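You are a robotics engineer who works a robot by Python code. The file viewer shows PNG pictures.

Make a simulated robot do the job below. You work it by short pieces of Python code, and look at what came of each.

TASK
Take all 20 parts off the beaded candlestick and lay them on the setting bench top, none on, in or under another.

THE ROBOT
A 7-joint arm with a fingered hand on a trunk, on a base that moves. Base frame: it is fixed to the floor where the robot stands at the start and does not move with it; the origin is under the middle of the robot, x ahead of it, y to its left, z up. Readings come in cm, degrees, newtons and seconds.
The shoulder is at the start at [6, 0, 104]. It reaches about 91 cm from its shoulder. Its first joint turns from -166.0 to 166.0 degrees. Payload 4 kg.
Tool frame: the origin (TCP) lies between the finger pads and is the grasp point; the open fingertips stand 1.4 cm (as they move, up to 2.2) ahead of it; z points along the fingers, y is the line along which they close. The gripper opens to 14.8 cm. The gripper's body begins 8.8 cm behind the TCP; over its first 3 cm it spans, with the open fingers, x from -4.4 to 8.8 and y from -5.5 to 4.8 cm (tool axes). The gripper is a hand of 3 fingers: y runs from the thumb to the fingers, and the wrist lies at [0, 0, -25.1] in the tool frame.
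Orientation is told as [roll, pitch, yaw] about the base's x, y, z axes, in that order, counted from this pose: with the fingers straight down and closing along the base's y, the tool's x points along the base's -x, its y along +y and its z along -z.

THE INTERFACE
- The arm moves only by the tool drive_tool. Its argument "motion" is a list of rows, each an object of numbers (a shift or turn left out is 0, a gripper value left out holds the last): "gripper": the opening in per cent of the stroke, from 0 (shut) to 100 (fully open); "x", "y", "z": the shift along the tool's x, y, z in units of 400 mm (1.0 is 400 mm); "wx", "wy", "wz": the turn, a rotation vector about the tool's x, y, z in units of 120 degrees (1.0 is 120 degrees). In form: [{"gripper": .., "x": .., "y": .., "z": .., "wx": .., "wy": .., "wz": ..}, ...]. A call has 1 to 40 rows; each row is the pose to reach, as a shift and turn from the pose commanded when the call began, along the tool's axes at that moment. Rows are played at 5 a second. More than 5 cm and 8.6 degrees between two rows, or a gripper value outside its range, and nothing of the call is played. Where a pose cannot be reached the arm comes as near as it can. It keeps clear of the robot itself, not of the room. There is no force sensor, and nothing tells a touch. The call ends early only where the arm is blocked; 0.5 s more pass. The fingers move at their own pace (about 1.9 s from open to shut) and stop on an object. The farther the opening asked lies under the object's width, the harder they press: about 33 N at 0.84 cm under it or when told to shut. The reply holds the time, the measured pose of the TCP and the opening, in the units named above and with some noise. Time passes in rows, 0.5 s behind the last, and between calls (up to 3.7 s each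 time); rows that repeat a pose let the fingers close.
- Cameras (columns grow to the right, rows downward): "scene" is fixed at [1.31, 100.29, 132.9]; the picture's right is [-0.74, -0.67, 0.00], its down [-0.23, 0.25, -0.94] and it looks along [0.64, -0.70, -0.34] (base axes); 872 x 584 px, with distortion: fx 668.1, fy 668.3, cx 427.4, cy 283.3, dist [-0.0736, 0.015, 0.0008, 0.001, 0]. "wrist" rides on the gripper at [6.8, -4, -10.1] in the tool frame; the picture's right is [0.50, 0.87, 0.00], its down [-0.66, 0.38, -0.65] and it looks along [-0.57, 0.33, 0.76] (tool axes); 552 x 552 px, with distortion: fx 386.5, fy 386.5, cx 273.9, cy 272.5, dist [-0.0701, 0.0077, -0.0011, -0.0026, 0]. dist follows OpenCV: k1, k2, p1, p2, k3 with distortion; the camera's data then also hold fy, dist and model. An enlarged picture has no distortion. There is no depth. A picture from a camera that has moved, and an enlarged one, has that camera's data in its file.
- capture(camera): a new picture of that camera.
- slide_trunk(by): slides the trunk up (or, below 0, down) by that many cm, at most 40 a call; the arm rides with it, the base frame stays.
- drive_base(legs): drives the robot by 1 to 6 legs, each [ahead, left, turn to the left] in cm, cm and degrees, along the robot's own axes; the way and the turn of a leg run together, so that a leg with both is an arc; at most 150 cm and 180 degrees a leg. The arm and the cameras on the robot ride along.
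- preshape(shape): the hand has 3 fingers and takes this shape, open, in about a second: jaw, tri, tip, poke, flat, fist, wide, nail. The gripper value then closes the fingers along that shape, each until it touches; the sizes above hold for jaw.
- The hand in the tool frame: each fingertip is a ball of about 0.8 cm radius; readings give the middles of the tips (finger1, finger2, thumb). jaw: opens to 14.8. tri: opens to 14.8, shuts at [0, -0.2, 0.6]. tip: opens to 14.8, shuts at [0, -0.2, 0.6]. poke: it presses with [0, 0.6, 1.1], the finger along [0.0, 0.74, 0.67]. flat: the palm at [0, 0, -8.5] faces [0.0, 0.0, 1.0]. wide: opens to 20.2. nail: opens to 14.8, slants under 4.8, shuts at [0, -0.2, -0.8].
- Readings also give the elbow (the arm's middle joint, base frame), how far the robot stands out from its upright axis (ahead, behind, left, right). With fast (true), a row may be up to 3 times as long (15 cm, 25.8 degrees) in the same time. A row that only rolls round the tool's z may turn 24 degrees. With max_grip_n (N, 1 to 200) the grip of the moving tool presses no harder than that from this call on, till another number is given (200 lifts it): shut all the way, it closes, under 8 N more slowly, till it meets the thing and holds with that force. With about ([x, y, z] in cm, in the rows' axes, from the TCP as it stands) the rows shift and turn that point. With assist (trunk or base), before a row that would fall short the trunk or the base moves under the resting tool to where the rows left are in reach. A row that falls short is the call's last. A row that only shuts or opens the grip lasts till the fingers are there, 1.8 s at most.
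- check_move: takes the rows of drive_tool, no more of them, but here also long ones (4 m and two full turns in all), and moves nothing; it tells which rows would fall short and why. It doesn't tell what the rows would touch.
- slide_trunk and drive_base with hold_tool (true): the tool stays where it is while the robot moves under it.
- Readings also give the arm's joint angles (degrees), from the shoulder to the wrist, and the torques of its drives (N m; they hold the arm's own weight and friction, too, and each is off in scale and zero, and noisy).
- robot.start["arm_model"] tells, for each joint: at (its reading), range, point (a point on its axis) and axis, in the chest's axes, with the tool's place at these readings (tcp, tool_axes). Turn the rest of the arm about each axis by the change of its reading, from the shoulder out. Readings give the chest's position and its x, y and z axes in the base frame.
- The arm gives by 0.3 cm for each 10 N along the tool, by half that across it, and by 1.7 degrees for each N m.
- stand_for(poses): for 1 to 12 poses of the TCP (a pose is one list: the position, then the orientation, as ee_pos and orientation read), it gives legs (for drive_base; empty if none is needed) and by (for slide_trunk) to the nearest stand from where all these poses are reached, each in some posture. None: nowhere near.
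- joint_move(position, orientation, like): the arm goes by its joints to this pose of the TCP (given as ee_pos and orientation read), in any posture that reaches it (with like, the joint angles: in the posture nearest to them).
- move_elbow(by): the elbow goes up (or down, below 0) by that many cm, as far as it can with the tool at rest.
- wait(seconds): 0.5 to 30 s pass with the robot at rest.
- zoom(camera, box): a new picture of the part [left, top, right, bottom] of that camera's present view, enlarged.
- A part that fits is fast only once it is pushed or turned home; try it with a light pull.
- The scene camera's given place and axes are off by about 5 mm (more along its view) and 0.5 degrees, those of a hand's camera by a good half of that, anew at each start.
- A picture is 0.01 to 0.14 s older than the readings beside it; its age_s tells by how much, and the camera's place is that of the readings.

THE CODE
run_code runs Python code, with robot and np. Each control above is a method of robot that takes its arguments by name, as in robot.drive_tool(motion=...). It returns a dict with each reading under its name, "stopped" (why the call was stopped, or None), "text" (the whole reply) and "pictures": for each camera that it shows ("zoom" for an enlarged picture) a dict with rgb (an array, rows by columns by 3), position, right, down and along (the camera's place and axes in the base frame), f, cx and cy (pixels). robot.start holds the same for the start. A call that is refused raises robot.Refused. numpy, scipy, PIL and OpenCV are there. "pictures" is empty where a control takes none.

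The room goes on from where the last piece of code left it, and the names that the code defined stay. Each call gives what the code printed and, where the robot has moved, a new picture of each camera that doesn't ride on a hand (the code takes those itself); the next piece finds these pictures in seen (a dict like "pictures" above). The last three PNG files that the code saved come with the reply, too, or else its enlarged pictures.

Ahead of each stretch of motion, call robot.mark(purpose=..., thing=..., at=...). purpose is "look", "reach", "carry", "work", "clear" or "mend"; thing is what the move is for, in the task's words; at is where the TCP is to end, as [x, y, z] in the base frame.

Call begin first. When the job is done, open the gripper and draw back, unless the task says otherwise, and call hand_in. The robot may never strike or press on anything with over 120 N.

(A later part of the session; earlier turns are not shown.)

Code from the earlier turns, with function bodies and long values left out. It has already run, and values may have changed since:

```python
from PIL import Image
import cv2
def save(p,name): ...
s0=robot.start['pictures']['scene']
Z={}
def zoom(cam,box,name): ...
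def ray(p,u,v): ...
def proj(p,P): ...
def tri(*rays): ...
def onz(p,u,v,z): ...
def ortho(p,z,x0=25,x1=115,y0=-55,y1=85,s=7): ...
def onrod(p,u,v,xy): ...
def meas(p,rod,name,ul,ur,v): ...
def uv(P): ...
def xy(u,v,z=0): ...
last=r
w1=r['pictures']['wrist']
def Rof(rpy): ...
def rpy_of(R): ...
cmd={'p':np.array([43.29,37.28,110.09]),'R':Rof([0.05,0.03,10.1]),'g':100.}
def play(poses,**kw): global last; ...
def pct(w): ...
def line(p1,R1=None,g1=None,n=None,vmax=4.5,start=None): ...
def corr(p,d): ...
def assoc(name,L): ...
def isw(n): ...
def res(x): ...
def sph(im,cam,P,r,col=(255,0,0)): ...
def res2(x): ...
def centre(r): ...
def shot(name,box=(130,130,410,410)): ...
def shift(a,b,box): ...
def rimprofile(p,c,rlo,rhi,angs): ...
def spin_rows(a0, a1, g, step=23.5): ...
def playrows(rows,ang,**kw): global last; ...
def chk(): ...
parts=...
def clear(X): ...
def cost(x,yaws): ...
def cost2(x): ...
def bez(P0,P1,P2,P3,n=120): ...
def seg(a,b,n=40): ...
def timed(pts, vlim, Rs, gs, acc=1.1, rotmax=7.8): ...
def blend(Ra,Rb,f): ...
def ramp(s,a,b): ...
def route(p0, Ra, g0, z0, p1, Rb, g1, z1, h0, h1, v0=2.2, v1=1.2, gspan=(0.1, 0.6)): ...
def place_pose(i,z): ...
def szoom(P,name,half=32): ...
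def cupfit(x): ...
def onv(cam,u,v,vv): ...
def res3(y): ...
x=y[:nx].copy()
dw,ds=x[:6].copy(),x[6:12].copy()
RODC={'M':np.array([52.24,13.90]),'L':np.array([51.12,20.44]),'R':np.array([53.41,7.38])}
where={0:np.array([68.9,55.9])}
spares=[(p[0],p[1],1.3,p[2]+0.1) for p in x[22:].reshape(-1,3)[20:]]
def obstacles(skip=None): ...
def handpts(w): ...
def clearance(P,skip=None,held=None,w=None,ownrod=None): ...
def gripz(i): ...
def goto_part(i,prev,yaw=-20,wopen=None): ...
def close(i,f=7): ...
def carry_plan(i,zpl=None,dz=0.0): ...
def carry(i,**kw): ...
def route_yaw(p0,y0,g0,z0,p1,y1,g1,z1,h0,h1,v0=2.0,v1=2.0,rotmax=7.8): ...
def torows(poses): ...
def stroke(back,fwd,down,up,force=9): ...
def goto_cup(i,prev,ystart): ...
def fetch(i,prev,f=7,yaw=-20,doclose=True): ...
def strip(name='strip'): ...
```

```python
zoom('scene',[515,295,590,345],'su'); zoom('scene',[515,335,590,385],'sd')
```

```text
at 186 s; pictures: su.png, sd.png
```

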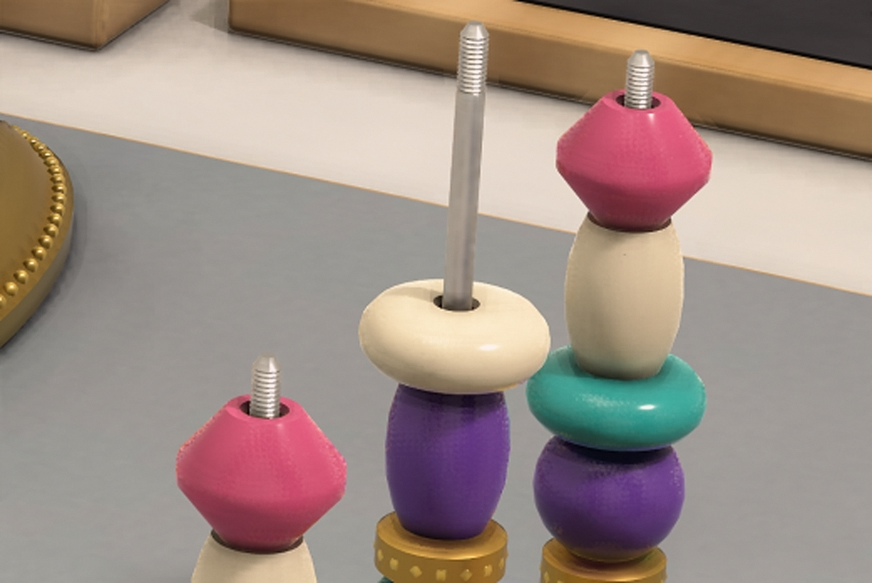

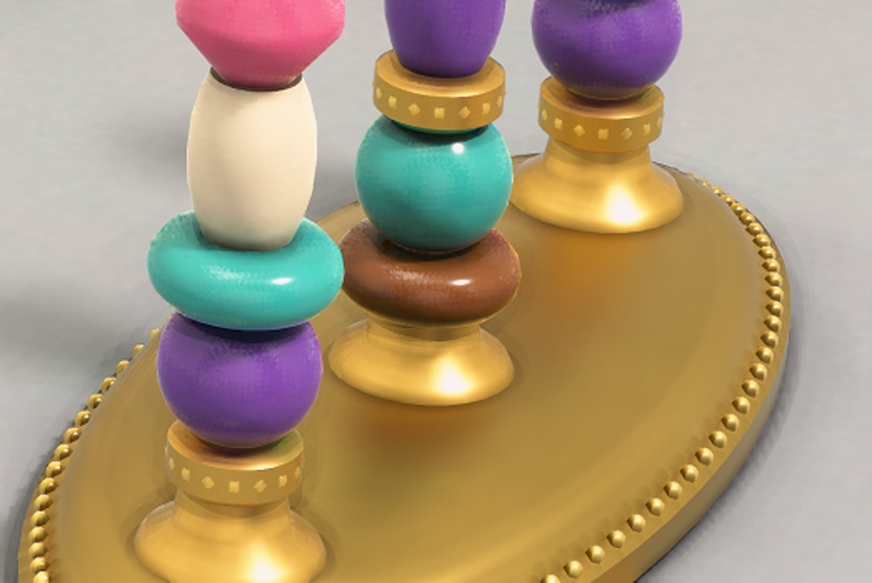

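```python
rods={'L':x[12:14].copy(),'M':x[15:17].copy(),'R':x[18:20].copy()}
su,sd_=corr(Z['su'],ds),corr(Z['sd'],ds)
def zat(cam,k,u,v): return round(float(onrod(cam,u,v,rods[k])[0][2]),2)
print('rod tops',zat(su,'L',266,359),zat(su,'M',474,26),zat(su,'R',641,53))
print('L pink top',zat(su,'L',263,407),'eq',zat(su,'L',262,473),'cream top',zat(su,'L',257,537),zat(sd_,'L',256,75),'cream mid',zat(sd_,'L',252,160),'teal',zat(sd_,'L',246,268),'purple',zat(sd_,'L',240,366),'spacer top',zat(sd_,'L',236,441),'spacer bottom',zat(sd_,'L',234,477))
print('M cream top',zat(su,'M',457,302),'mid',zat(su,'M',455,336),'purple mid',zat(su,'M',448,455),'spacer top',zat(su,'M',442,532),zat(sd_,'M',440,70),'spacer bottom',zat(sd_,'M',439,106),'teal',zat(sd_,'M',434,176),'brown',zat(sd_,'M',430,269),'foot',zat(sd_,'M',421,362))
print('R pink top',zat(su,'R',638,101),'eq',zat(su,'R',634,159),'cream top',zat(su,'R',628,217),'mid',zat(su,'R',624,293),'teal',zat(su,'R',616,398),'purple',zat(su,'R',609,487),zat(sd_,'R',607,25),'spacer top',zat(sd_,'R',602,96),'bottom',zat(sd_,'R',601,130))
```

```text
rod tops 93.92 96.42 93.91
L pink top 93.25 eq 92.32 cream top 91.41 91.4 cream mid 90.18 teal 88.62 purple 87.19 spacer top 86.09 spacer bottom 85.56
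M cream top 92.39 mid 91.89 purple mid 90.12 spacer top 88.96 88.95 spacer bottom 88.41 teal 87.34 brown 85.92 foot 84.47
R pink top 93.18 eq 92.29 cream top 91.39 mid 90.21 teal 88.56 purple 87.15 87.14 spacer top 86.01 bottom 85.46
at 186 s; pictures: none, as the robot has not moved
```

```python
DZ=0.0; ZT=82.0
newz={5:(92.29,1.85),6:(92.26,1.85),7:(91.86,1.0),8:(90.17,2.35),9:(90.16,2.35),10:(90.12,2.35),11:(88.65,0.55),12:(88.57,0.95),13:(88.53,0.95),14:(87.32,2.05),15:(87.13,2.05),16:(87.1,2.05),17:(85.79,0.55),18:(85.71,0.55),19:(85.88,0.95)}
for i,(z_,h_) in newz.items():
    p=list(parts[i]); p[5]=z_; p[4]=h_; parts[i]=tuple(p)
RODTOP={'M':96.45,'L':93.95,'R':93.95}
def gripz(i):
    p=parts[i]; off={'cup':0.45,'round':0.03,'bicone':-0.02,'barrel':0.08,'disc':0.12,'spacer':0.12}[p[2]]
    return p[5]+off+0.52
def fetch(i,prev,f=5,yaw=-20,doclose=True,lift=None):
    R_=cmd['R']; p_=cmd['p'].copy(); rel=[]
    if lift: p_[2]=lift; rel=[(p_,R_,0)]
    if parts[prev][2] in('bicone','round'): rel+=[(p_,R_,pct(parts[prev][3]-0.15))]
    rel+=[(p_,R_,pct(parts[prev][3]+0.6))]
    robot.mark(purpose='clear',thing=parts[prev][0],at=[float(v) for v in p_]); play(rel)
    P=goto_part(i,prev,yaw)
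    robot.mark(purpose='reach',thing=parts[i][0],at=[float(v) for v in P[-1][0]])
    Q=P[1:]+([(P[-1][0],P[-1][1],0)] if doclose else [])
    r=play(Q,max_grip_n=f); c=centre(r); print('  grip',c[0],round(c[1],2),c[2],'nominal',parts[i][3]); return r
def view(i,prev):
    shot('wg',(170,130,400,360)); szoom(np.r_[RODC[parts[i][1]],parts[i][5]],'st4',25); szoom(np.r_[where[prev],83],'pl',45)
r=fetch(5,4,lift=83.4); view(5,4)
```

```text
t 188.1 rows 3 pos [61.95, 60.62, 83.56] err [ 0.01 -0.03  0.16] [-0.15  0.16  0.05] w 3.14 stopped None
to 5 pink bicone bead L h1 5 rows 18 free [('rodL', (2.37, 9))] all [('placed4', (0.13, 1)), ('placed2', (0.64, 0)), ('placed1', (0.73, 0))]
t 193.0 rows 18 pos [51.09, 20.49, 92.78] err [-0.03  0.05 -0.01] [-0.15  0.16 -0.2 ] w 1.77 stopped None
  grip [ 0.04 -0.06  0.6 ] 1.71 [51.03 20.45 92.18] nominal 2.2
at 193 s; pictures: scene, wg.png, st4.png, pl.png
```

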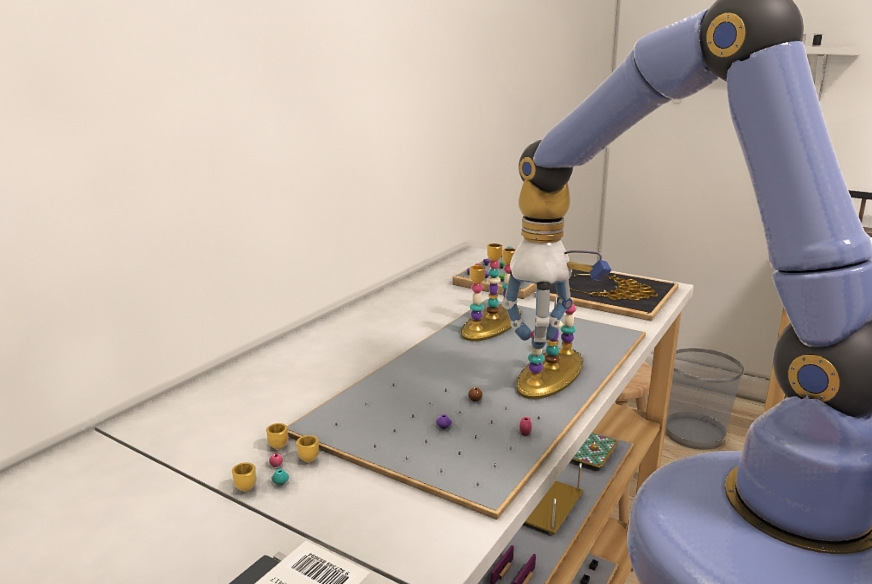

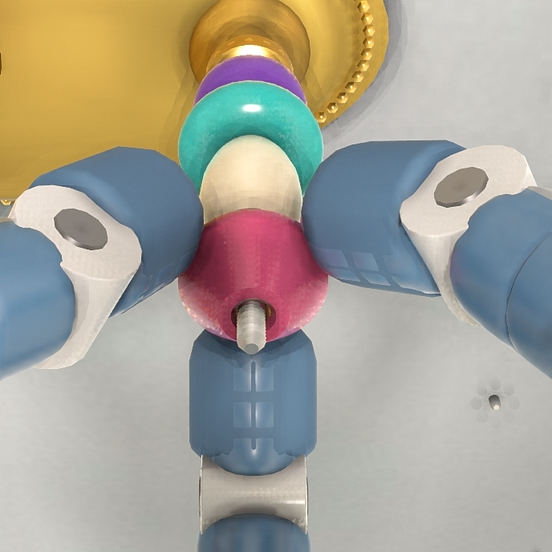

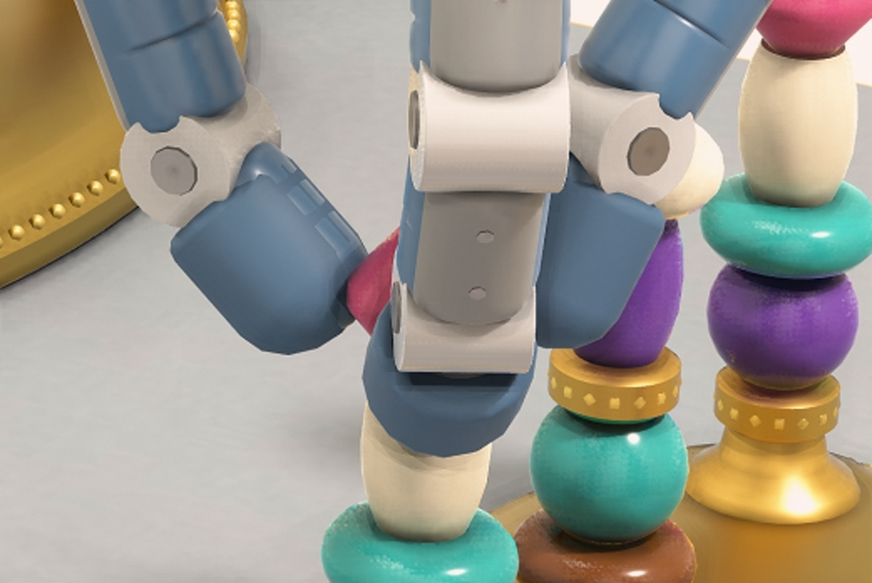

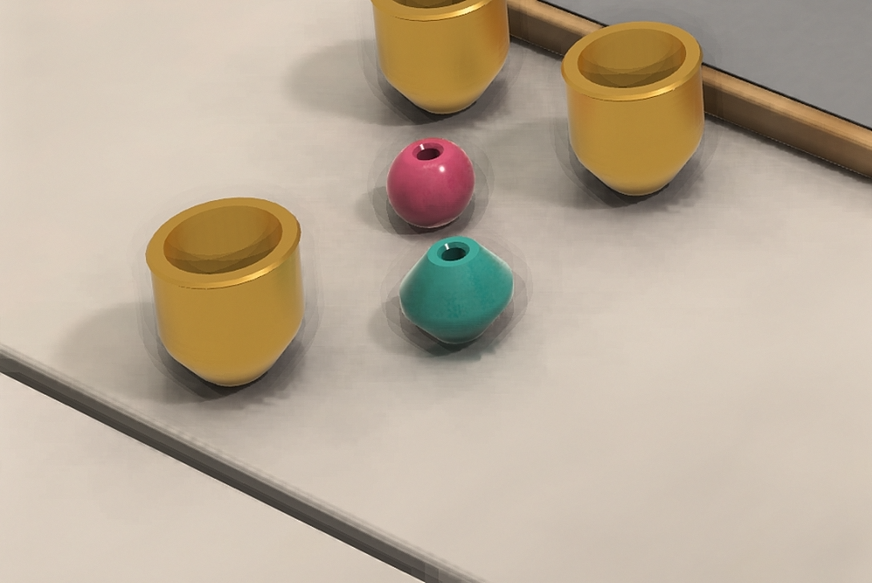

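```python
r=carry(5,dz=0.05); szoom(np.r_[where[5],82.8],'plh'); shot('wg2',(170,130,400,360))
```

```text
carry 5 pink bicone bead z 83.5 h0 3 rows 19 free [('rodL', (2.06, 0))] all [('part8', (0.69, 0)), ('placed4', (0.82, 18)), ('rodL', (0.85, 1))]
t 197.2 rows 19 pos [58.52, 63.18, 83.64] err [ 0.1  -0.07  0.14] [ 0.02 -0.1  -0.43] w 1.75 stopped None
  held [ 0.   -0.08  0.58] 1.67 tq [0.33, -16.32, 0.71, -5.73, 0.03, -0.17, -0.06] j [-19.6, 53.0, 10.7, 67.3, -9.9, 60.5, -62.9]
at 197 s; pictures: scene, plh.png, wg2.png
```

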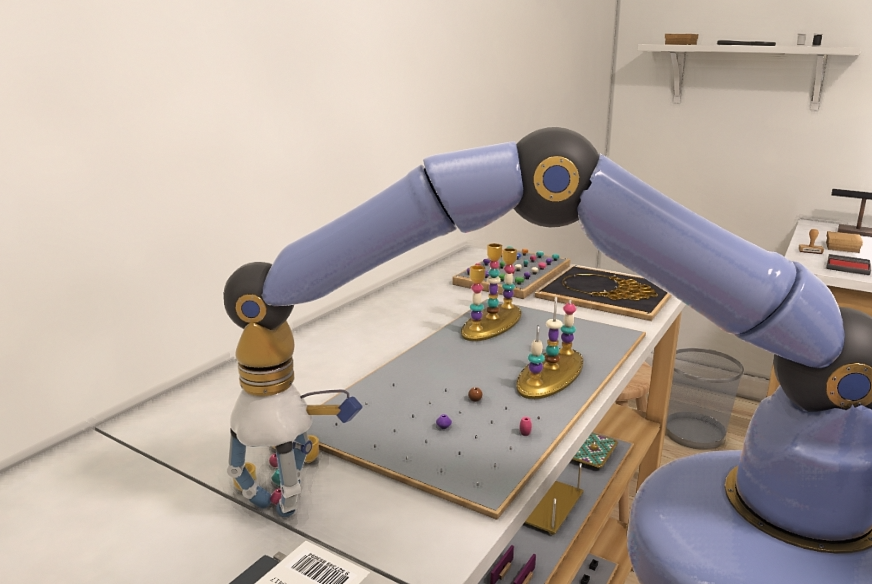

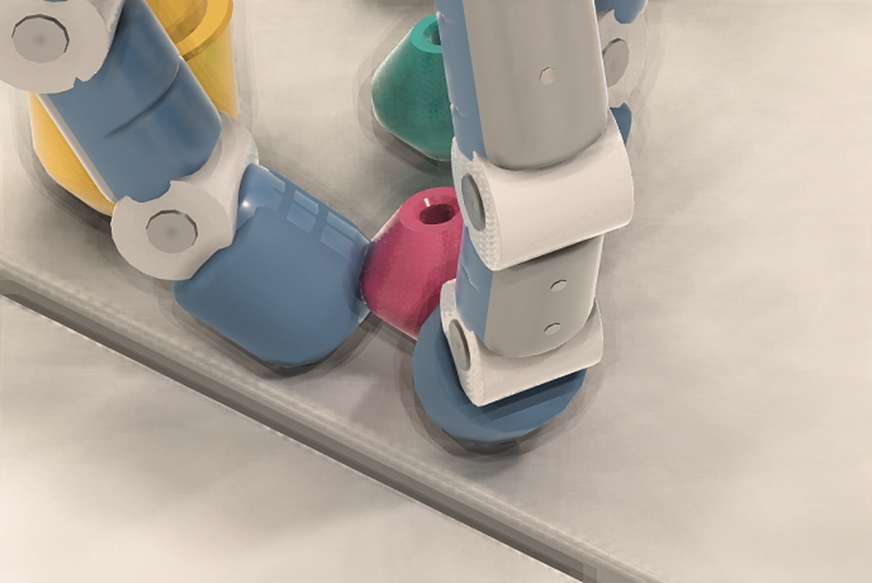

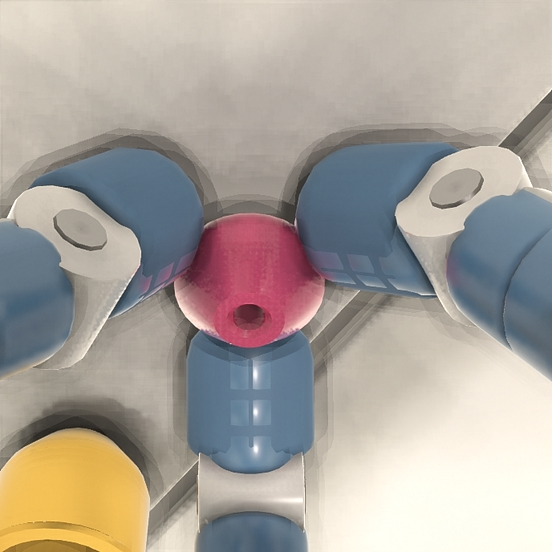

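```python
r=fetch(6,5); view(6,5)
```

```text
t 198.4 rows 2 pos [58.53, 63.18, 83.67] err [ 0.11 -0.07  0.17] [ 0.02 -0.1  -0.43] w 2.5 stopped None
to 6 pink bicone bead R h1 10 rows 21 free [('rodM', (1.7, 12))] all [('placed5', (0.08, 1)), ('placed4', (0.8, 0)), ('placed2', (0.96, 0))]
t 203.8 rows 21 pos [53.21, 7.32, 92.79] err [-0.12 -0.08  0.03] [ 0.13  0.06 -0.4 ] w 1.96 stopped None
  grip [ 0.04 -0.08  0.55] 1.77 [53.14  7.26 92.24] nominal 2.2
at 204 s; pictures: scene, wg.png, st4.png, pl.png
```

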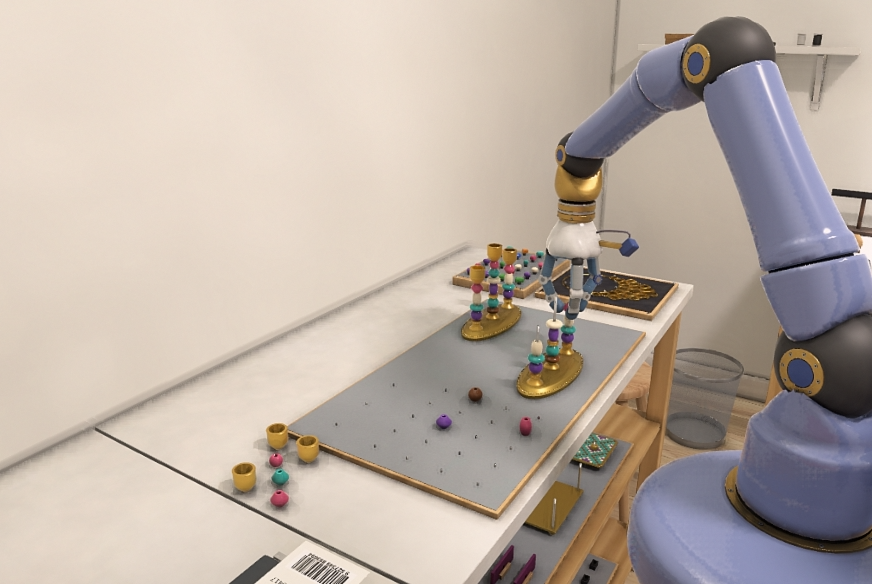

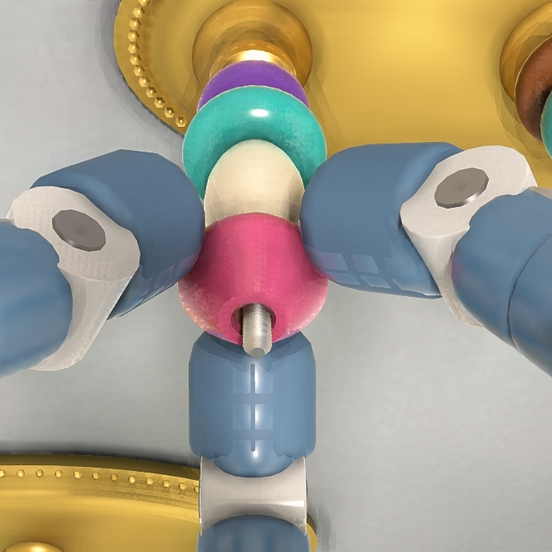

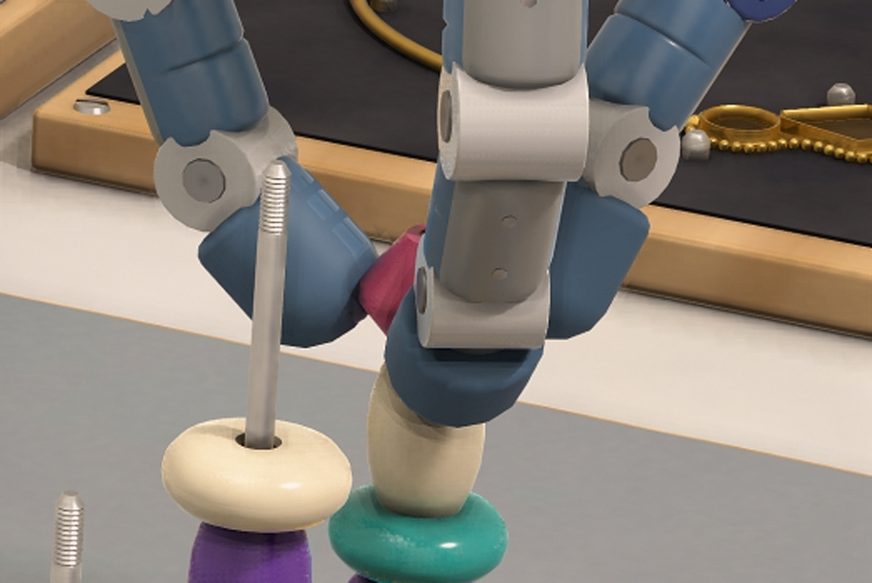

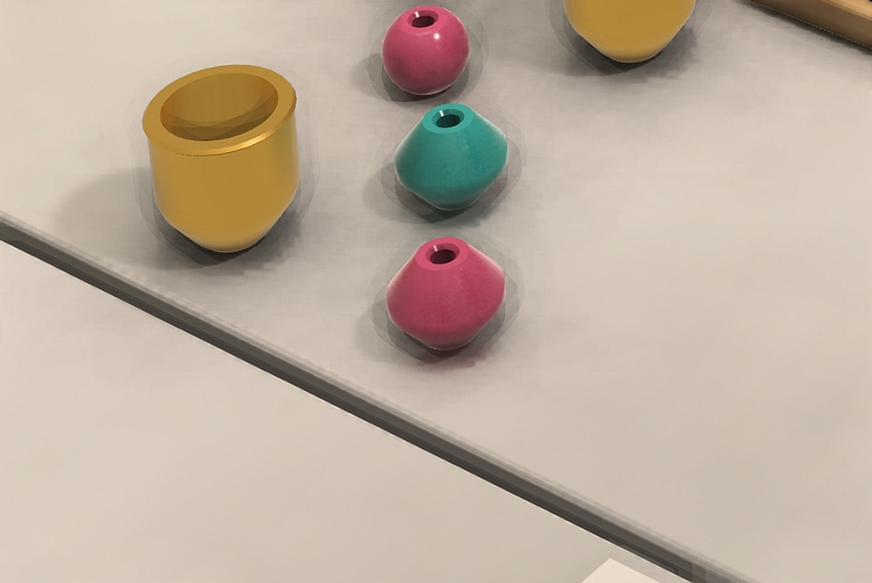

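```python
def step(i,dz=-0.05,nxt=True,**kw):
    w0_=centre(last)[1]; r=carry(i,dz=dz); w1_=centre(r)[1]; shot('wg2',(170,130,400,360))
    if r['stopped'] or abs(w1_-w0_)>0.45: print('CHECK: width changed',w0_,w1_); return False
    if nxt:
        r=fetch(i+1,i,**kw); view(i+1,i)
        Image.fromarray(np.hstack([Z['wg2']['rgb'],Z['wg']['rgb']])).save('pair.png')
        return not r['stopped']
step(6)
```

```text
carry 6 pink bicone bead z 83.4 h0 8 rows 20 free [('rodM', (1.66, 1))] all [('placed3', (0.65, 18)), ('part9', (0.68, 0)), ('placed4', (0.75, 19))]
t 208.1 rows 20 pos [59.13, 56.37, 83.45] err [ 0.05 -0.02  0.05] [-0.11 -0.19 -0.27] w 1.96 stopped None
  held [ 0.   -0.1   0.53] 1.75 tq [0.75, -14.43, 0.39, -4.98, 0.01, -0.05, -0.13] j [-14.5, 47.5, 7.8, 78.0, -7.2, 55.0, -52.7]
t 209.4 rows 2 pos [59.13, 56.34, 83.43] err [ 0.05 -0.05  0.03] [-0.11 -0.19 -0.37] w 2.93 stopped None
to 7 cream disc bead M h1 5 rows 20 free [('rodM', (2.16, 10))] all [('placed6', (0.13, 0)), ('placed4', (0.65, 0)), ('placed3', (0.67, 1))]
t 214.6 rows 20 pos [52.19, 13.9, 92.44] err [-0.05  0.   -0.06] [-0.03 -0.09 -0.1 ] w 2.09 stopped None
  grip [0.1  0.07 0.63] 2.09 [52.13 14.   91.81] nominal 2.5
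at 215 s; pictures: scene, st4.png, pl.png, pair.png
```

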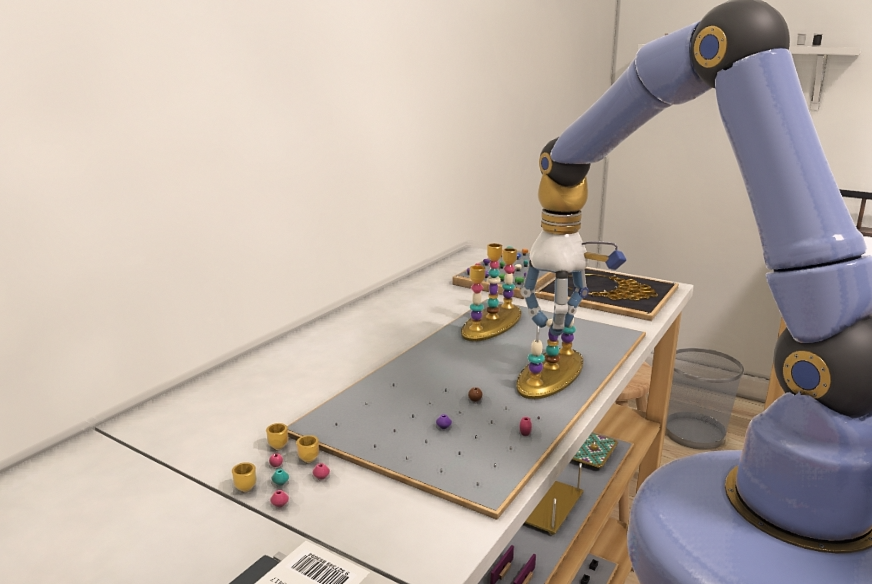

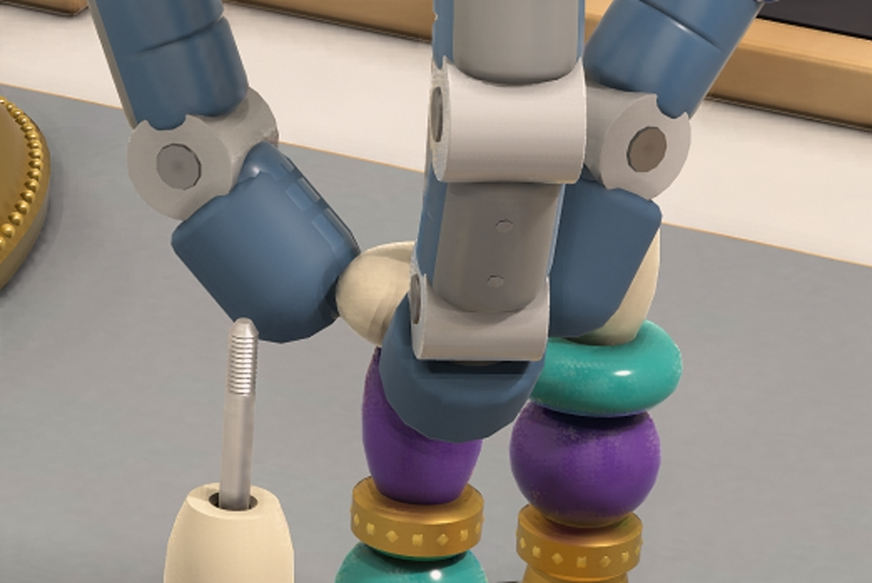

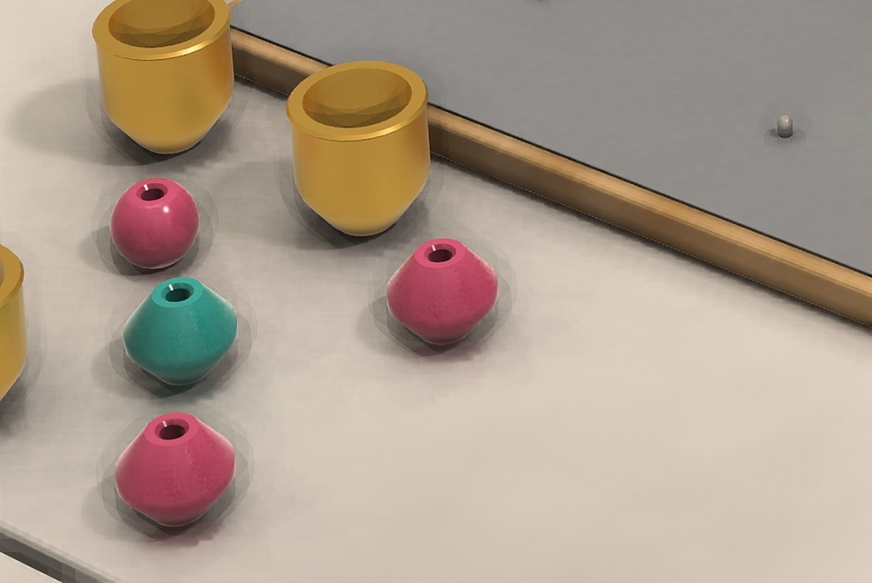

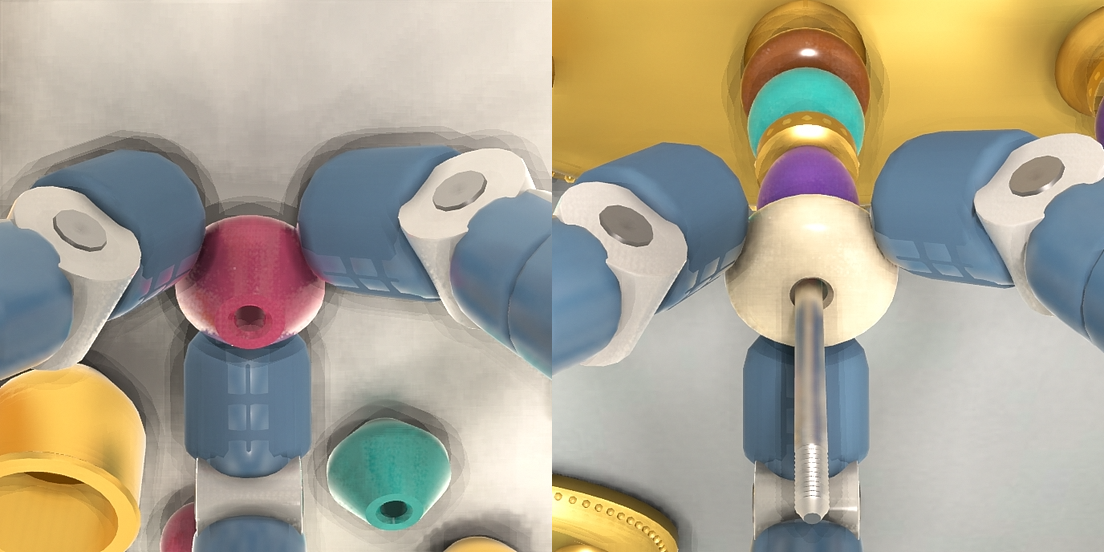

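```python
ok=step(7); RODC['M']=np.array([52.22,13.97])
```

```text
carry 7 cream disc bead z 83.4 h0 3 rows 21 free [('rodM', (1.89, 0))] all [('part10', (0.64, 0)), ('placed6', (0.8, 20)), ('placed4', (0.94, 20))]
t 219.2 rows 21 pos [55.89, 59.55, 83.46] err [0.   0.07 0.06] [ 0.16 -0.12 -0.32] w 2.09 stopped None
  held [0.1  0.07 0.63] 2.09 tq [-0.32, -13.76, 0.31, -4.74, 0.16, 0.01, -0.04] j [-20.7, 45.5, 4.5, 81.5, -3.9, 53.2, -18.2]
t 220.5 rows 1 pos [55.84, 59.56, 83.41] err [-0.05  0.08  0.01] [ 0.22 -0.03 -0.32] w 3.41 stopped None
to 8 cream barrel bead L h1 5 rows 19 free [('rodL', (2.31, 9))] all [('placed7', (0.07, 0)), ('placed4', (0.74, 0)), ('placed6', (0.78, 0))]
t 225.6 rows 19 pos [51.12, 20.53, 90.78] err [0.   0.09 0.01] [-0.22 -0.02 -0.5 ] w 1.23 stopped None
  grip [0.07 0.04 0.64] 1.28 [51.07 20.59 90.14] nominal 1.7
at 226 s; pictures: scene, st4.png, pl.png, pair.png
```

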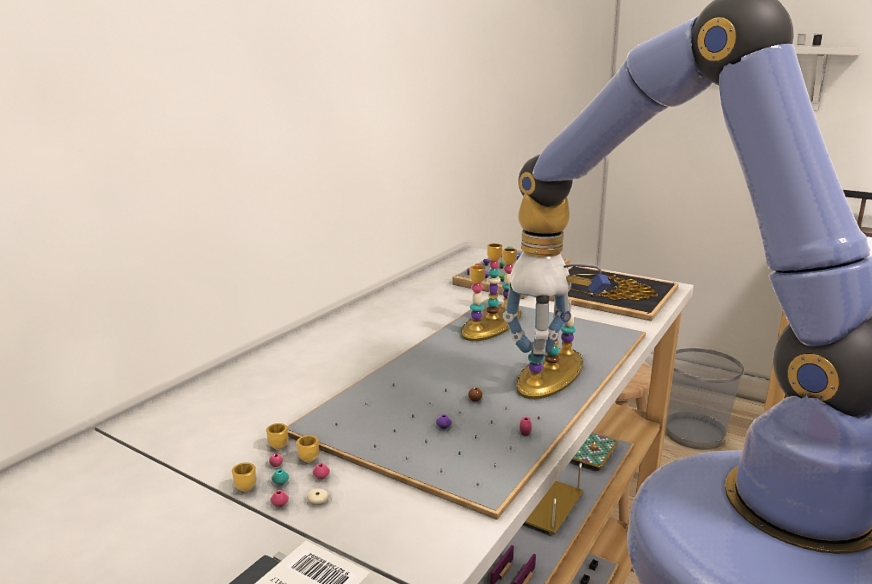

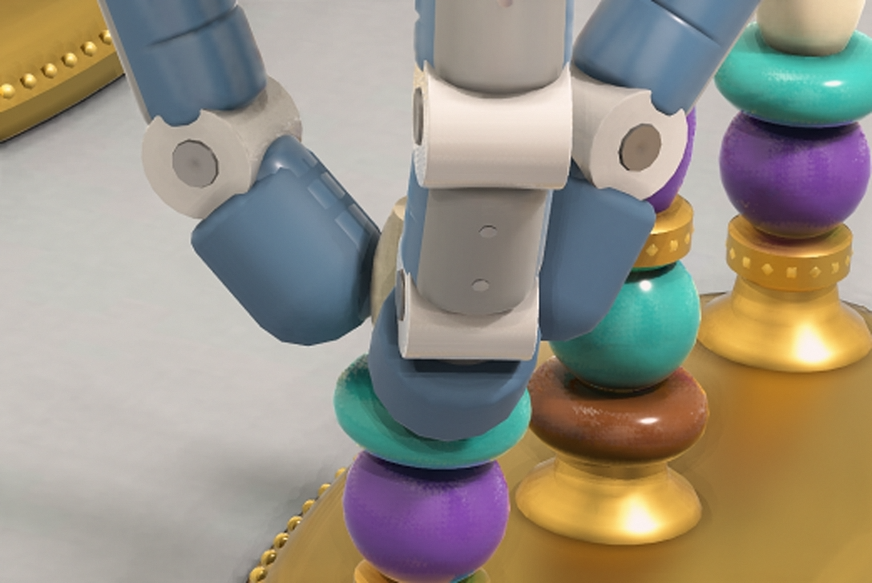

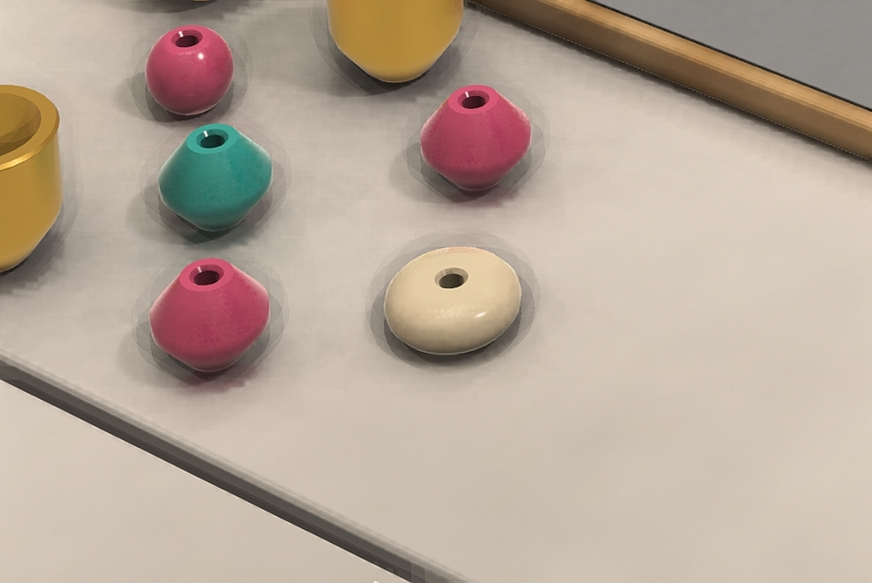

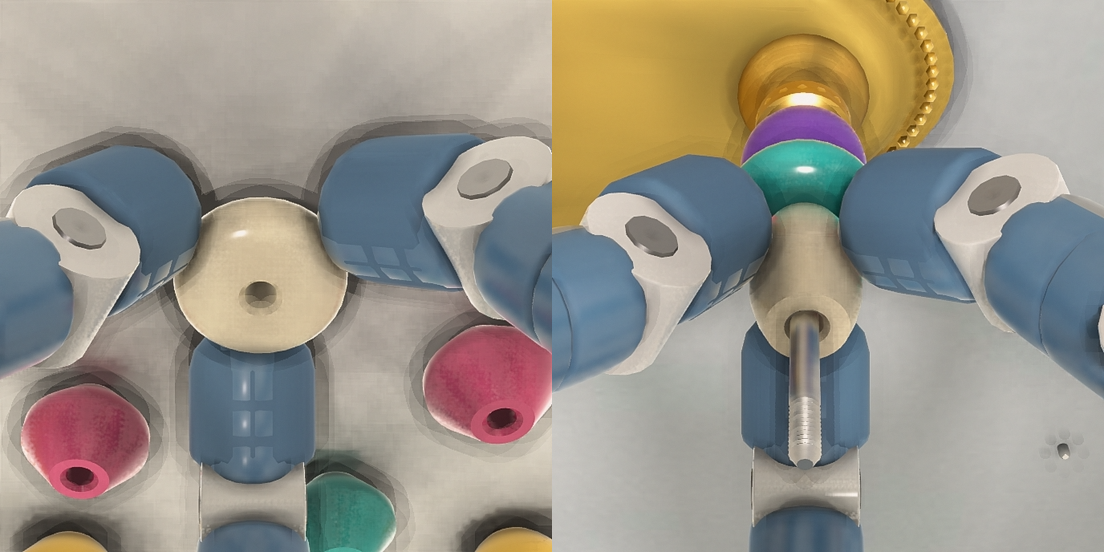

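```python
ok=step(8,dz=0.0)
```

```text
carry 8 cream barrel bead z 83.74 h0 3 rows 19 free [('rodL', (2.36, 0))] all [('rodL', (0.6, 2)), ('placed7', (0.64, 18)), ('placed5', (0.76, 18))]
t 229.8 rows 19 pos [52.9, 62.33, 83.64] err [-0.01  0.05 -0.1 ] [-0.04 -0.45  0.08] w 1.24 stopped None
  held [-0.06 -0.    0.56] 1.19 tq [0.33, -14.84, 0.49, -5.48, 0.06, -0.17, -0.1] j [-22.7, 44.1, 8.1, 83.9, -7.5, 52.4, -14.9]
t 231.1 rows 1 pos [52.9, 62.34, 83.67] err [-0.01  0.06 -0.07] [-0.04 -0.45  0.08] w 2.16 stopped None
to 9 cream barrel bead R h1 10 rows 22 free [('rodM', (1.79, 12))] all [('placed8', (0.21, 1)), ('placed5', (0.56, 0)), ('placed7', (0.57, 0))]
t 236.8 rows 22 pos [53.38, 7.38, 90.79] err [ 0.05 -0.02  0.03] [-0.28  0.1  -0.3 ] w 1.26 stopped None
  grip [0.03 0.   0.62] 1.32 [53.35  7.39 90.17] nominal 1.7
at 237 s; pictures: scene, st4.png, pl.png, pair.png
```

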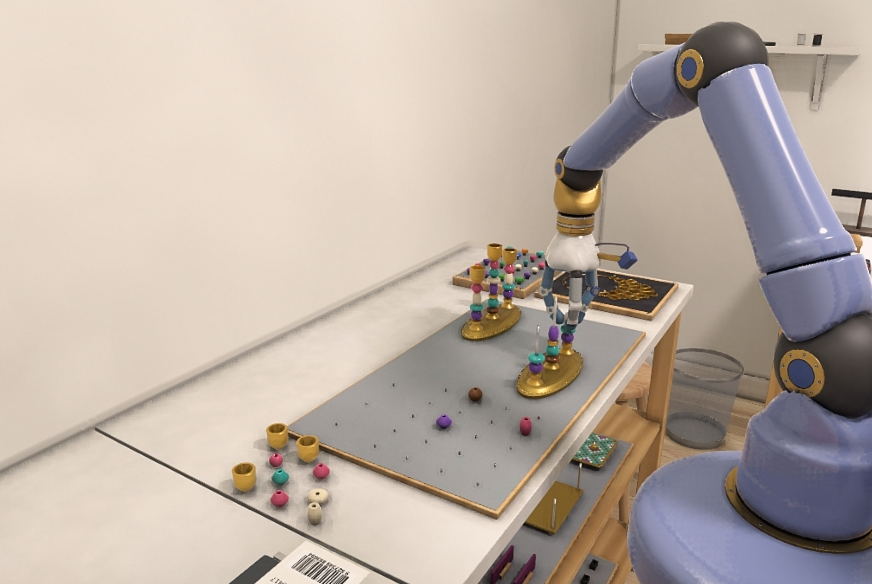

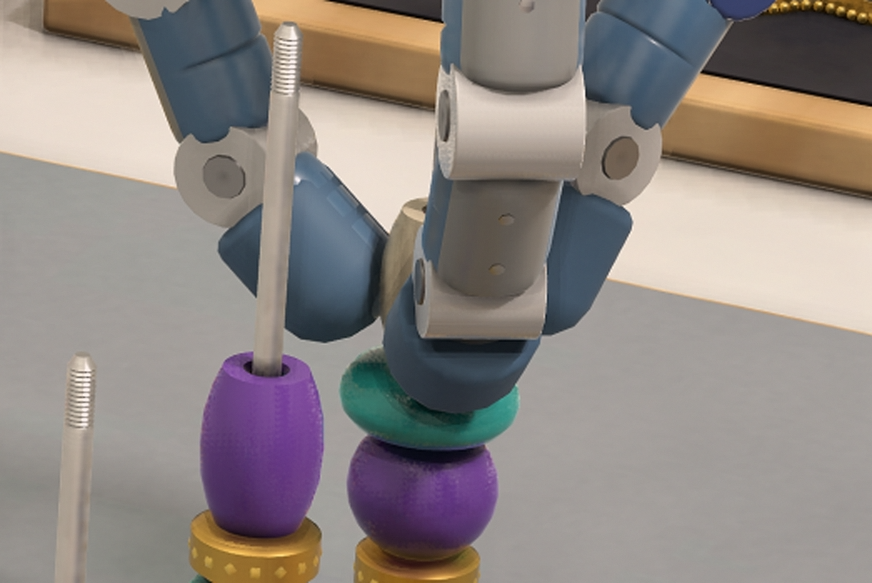

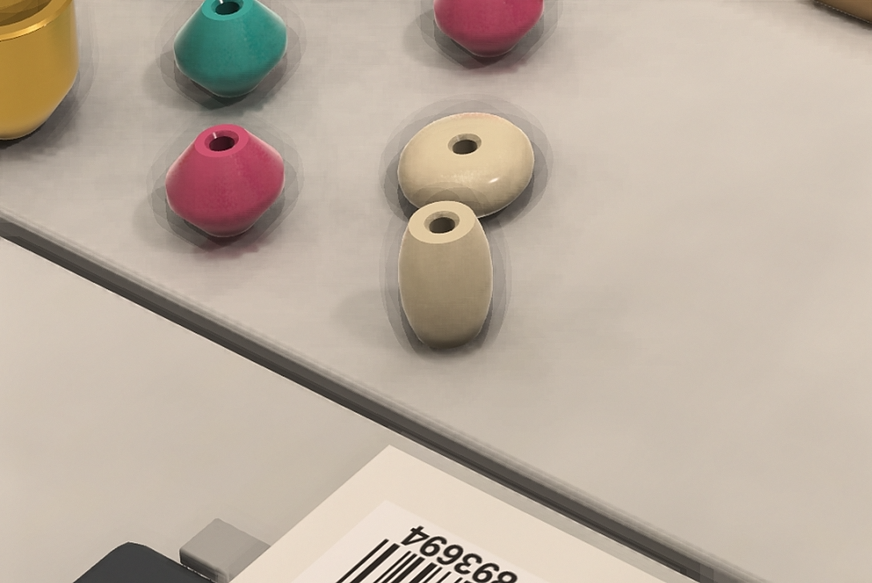

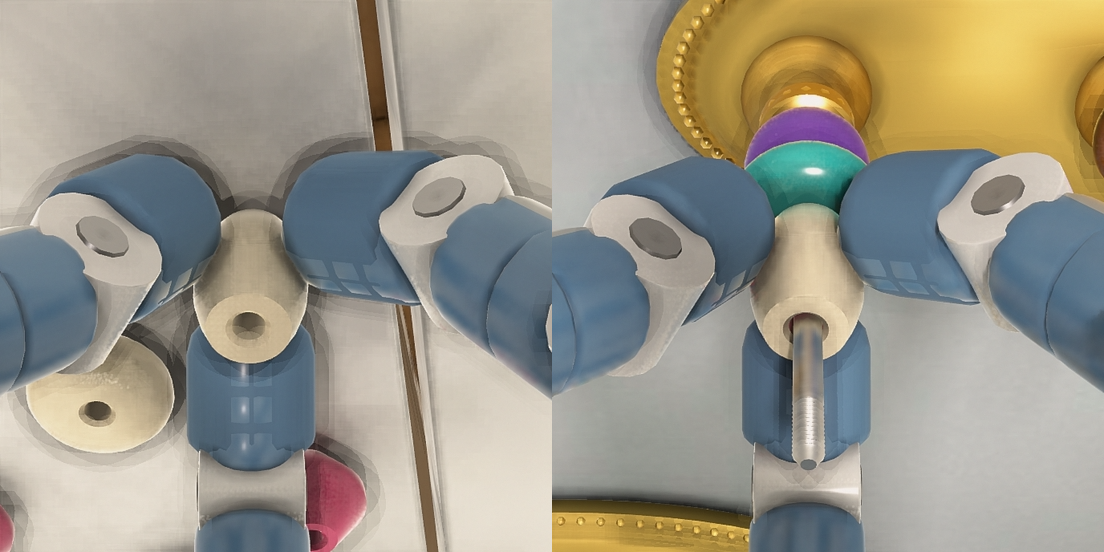

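```python
zoom('scene',[215,510,385,584],'lab')
Image.fromarray(cv2.resize(w1['rgb'][210:340,440:552],None,fx=5,fy=5,interpolation=cv2.INTER_CUBIC)).save('w1c.png')
cs=corr(s0,ds); cw1=corr(w1,dw)
for a_,b_ in [((305,540),(491,291)),((263,557),(472,272)),((263,557),(496,315))]:
    P,e=tri(ray(cs,*a_),ray(cw1,*b_)); print(P,uv(P),np.round(e,2))
for z_ in (82,85,88,91): print(z_,[uv(onz(cs,u,v,z_)) for u,v in [(305,540),(365,571),(263,557),(281,553)]],uv(onz(cw1,472,272,z_)),uv(onz(cw1,510,240,z_)))
```

```text
[43.81 70.09 89.7 ] [55.42 61.32] [0.14 0.14]
[46.19 71.78 85.86] [58.06 62.57] [2.05 2.05]
[45.22 74.09 89.68] [57.51 65.01] [0.15 0.15]
82 [array([62.18, 54.74]), array([53.71, 54.94]), array([64.17, 59.22]), array([62.97, 57.71])] [57.51 64.97] [51.26 65.08]
85 [array([59.62, 57.28]), array([51.65, 57.48]), array([61.49, 61.5 ]), array([60.36, 60.08])] [56.31 61.84] [50.54 61.94]
88 [array([57.05, 59.83]), array([49.59, 60.01]), array([58.81, 63.78]), array([57.75, 62.45])] [55.11 58.71] [49.83 58.8 ]
91 [array([54.49, 62.38]), array([47.52, 62.55]), array([56.13, 66.07]), array([55.14, 64.82])] [53.9  55.58] [49.11 55.67]
at 237 s; pictures: lab.png, w1c.png
```

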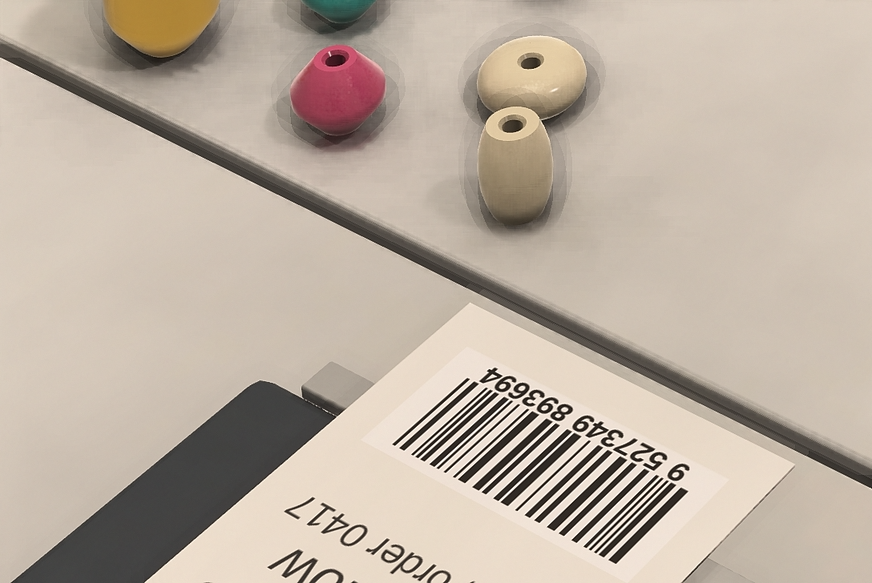

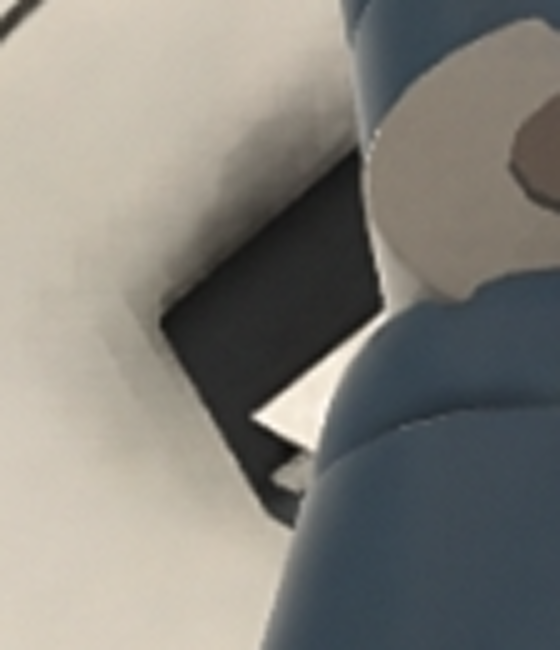

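```python
for u_ in (48,50.5,53,55.4): spares.append((*xy(u_,62.3)[:2],1.0,90.0))
ok=step(9,dz=-0.03)
```

```text
carry 9 cream barrel bead z 83.71 h0 6 rows 20 free [('rodM', (1.33, 1))] all [('rodR', (0.6, 2)), ('part13', (0.83, 0)), ('placed7', (1.15, 19))]
t 241.2 rows 20 pos [56.11, 53.87, 83.68] err [ 0.03  0.03 -0.03] [ 0.    0.   -0.12] w 1.41 stopped None
  held [0.   0.03 0.5 ] 1.26 tq [0.39, -14.45, 0.08, -5.44, 0.05, -0.16, -0.06] j [-16.7, 41.1, 2.6, 89.4, -2.4, 49.4, -9.6]
t 242.5 rows 1 pos [56.12, 53.87, 83.73] err [0.04 0.03 0.02] [ 0.06 -0.08 -0.12] w 2.28 stopped None
to 10 purple barrel bead M h1 5 rows 20 free [('rodM', (2.15, 9))] all [('placed9', (0.21, 0)), ('placed7', (0.93, 0)), ('part11', (0.95, 19))]
t 248.0 rows 20 pos [52.21, 13.97, 90.68] err [-0.01  0.   -0.04] [-0.19  0.07 -0.2 ] w 1.33 stopped None
  grip [0.08 0.05 0.6 ] 1.32 [52.15 14.04 90.08] nominal 1.7
at 248 s; pictures: scene, st4.png, pl.png, pair.png
```

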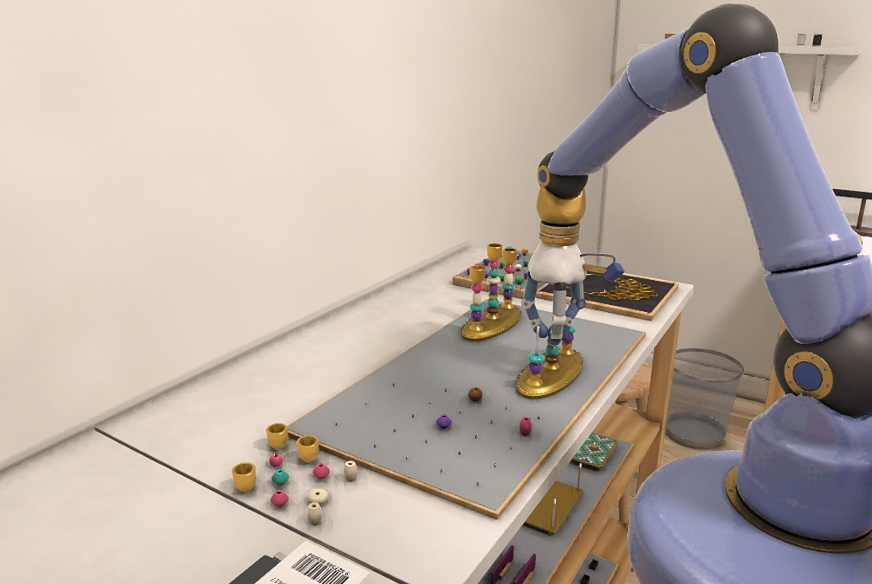

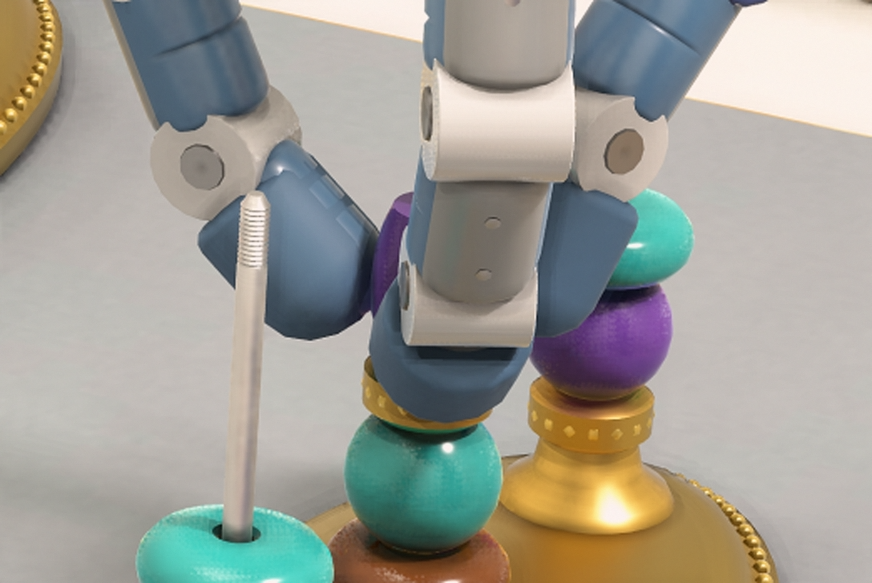

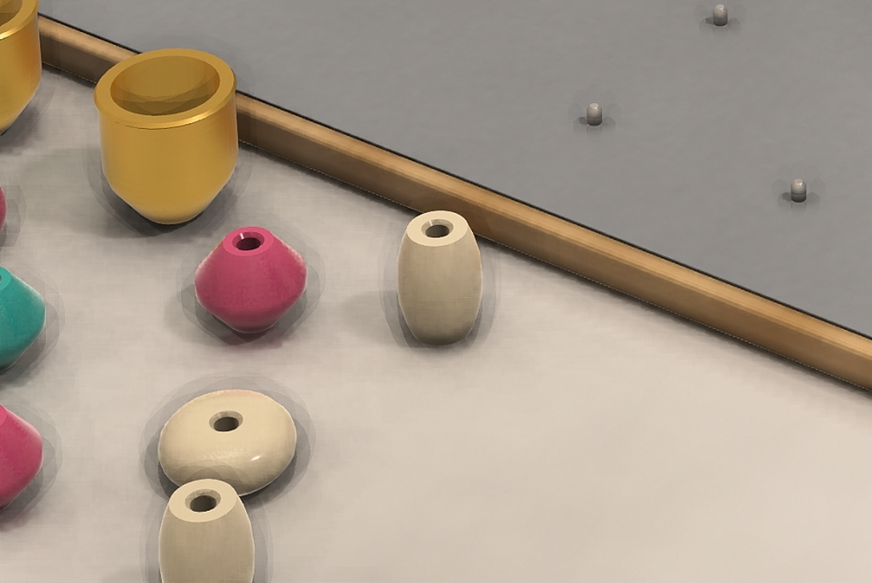

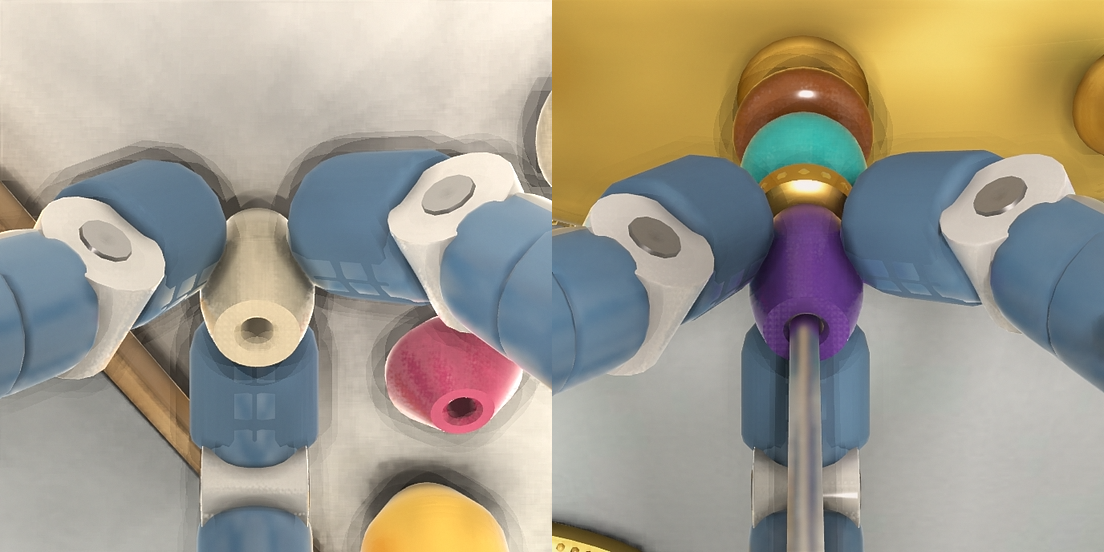

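```python
def gripz(i):
    p=parts[i]; off={'cup':0.45,'round':0.06,'bicone':-0.02,'barrel':0.08,'disc':0.14,'spacer':0.16}[p[2]]
    return p[5]+off+0.52
ok=step(10,dz=-0.03)
```

```text
carry 10 purple barrel bead z 83.71 h0 3 rows 21 free [('rodM', (1.83, 0))] all [('rodM', (0.6, 3)), ('placed9', (0.77, 20)), ('part11', (0.79, 0))]
t 252.6 rows 21 pos [53.17, 56.19, 83.73] err [ 0.02 -0.03  0.02] [-0.18  0.08 -0.21] w 1.38 stopped None
  held [ 0.11 -0.02  0.57] 1.19 tq [0.03, -14.08, 0.34, -5.33, 0.02, -0.13, -0.05] j [-17.3, 39.6, 7.3, 92.6, -6.6, 48.4, -29.1]
t 253.8 rows 1 pos [53.29, 56.18, 83.74] err [ 0.14 -0.04  0.03] [-0.13 -0.05 -0.21] w 2.28 stopped None
to 11 gold spacer M h1 5 rows 21 free [('rodM', (2.28, 9))] all [('placed10', (0.2, 0)), ('part14', (0.63, 20)), ('placed6', (0.68, 0))]
t 259.2 rows 21 pos [52.27, 13.99, 89.33] err [0.05 0.02 0.  ] [-0.07 -0.19 -0.2 ] w 1.36 stopped None
  grip [ 0.03 -0.02  0.61] 1.37 [52.24 13.98 88.72] nominal 1.85
at 259 s; pictures: scene, st4.png, pl.png, pair.png
```

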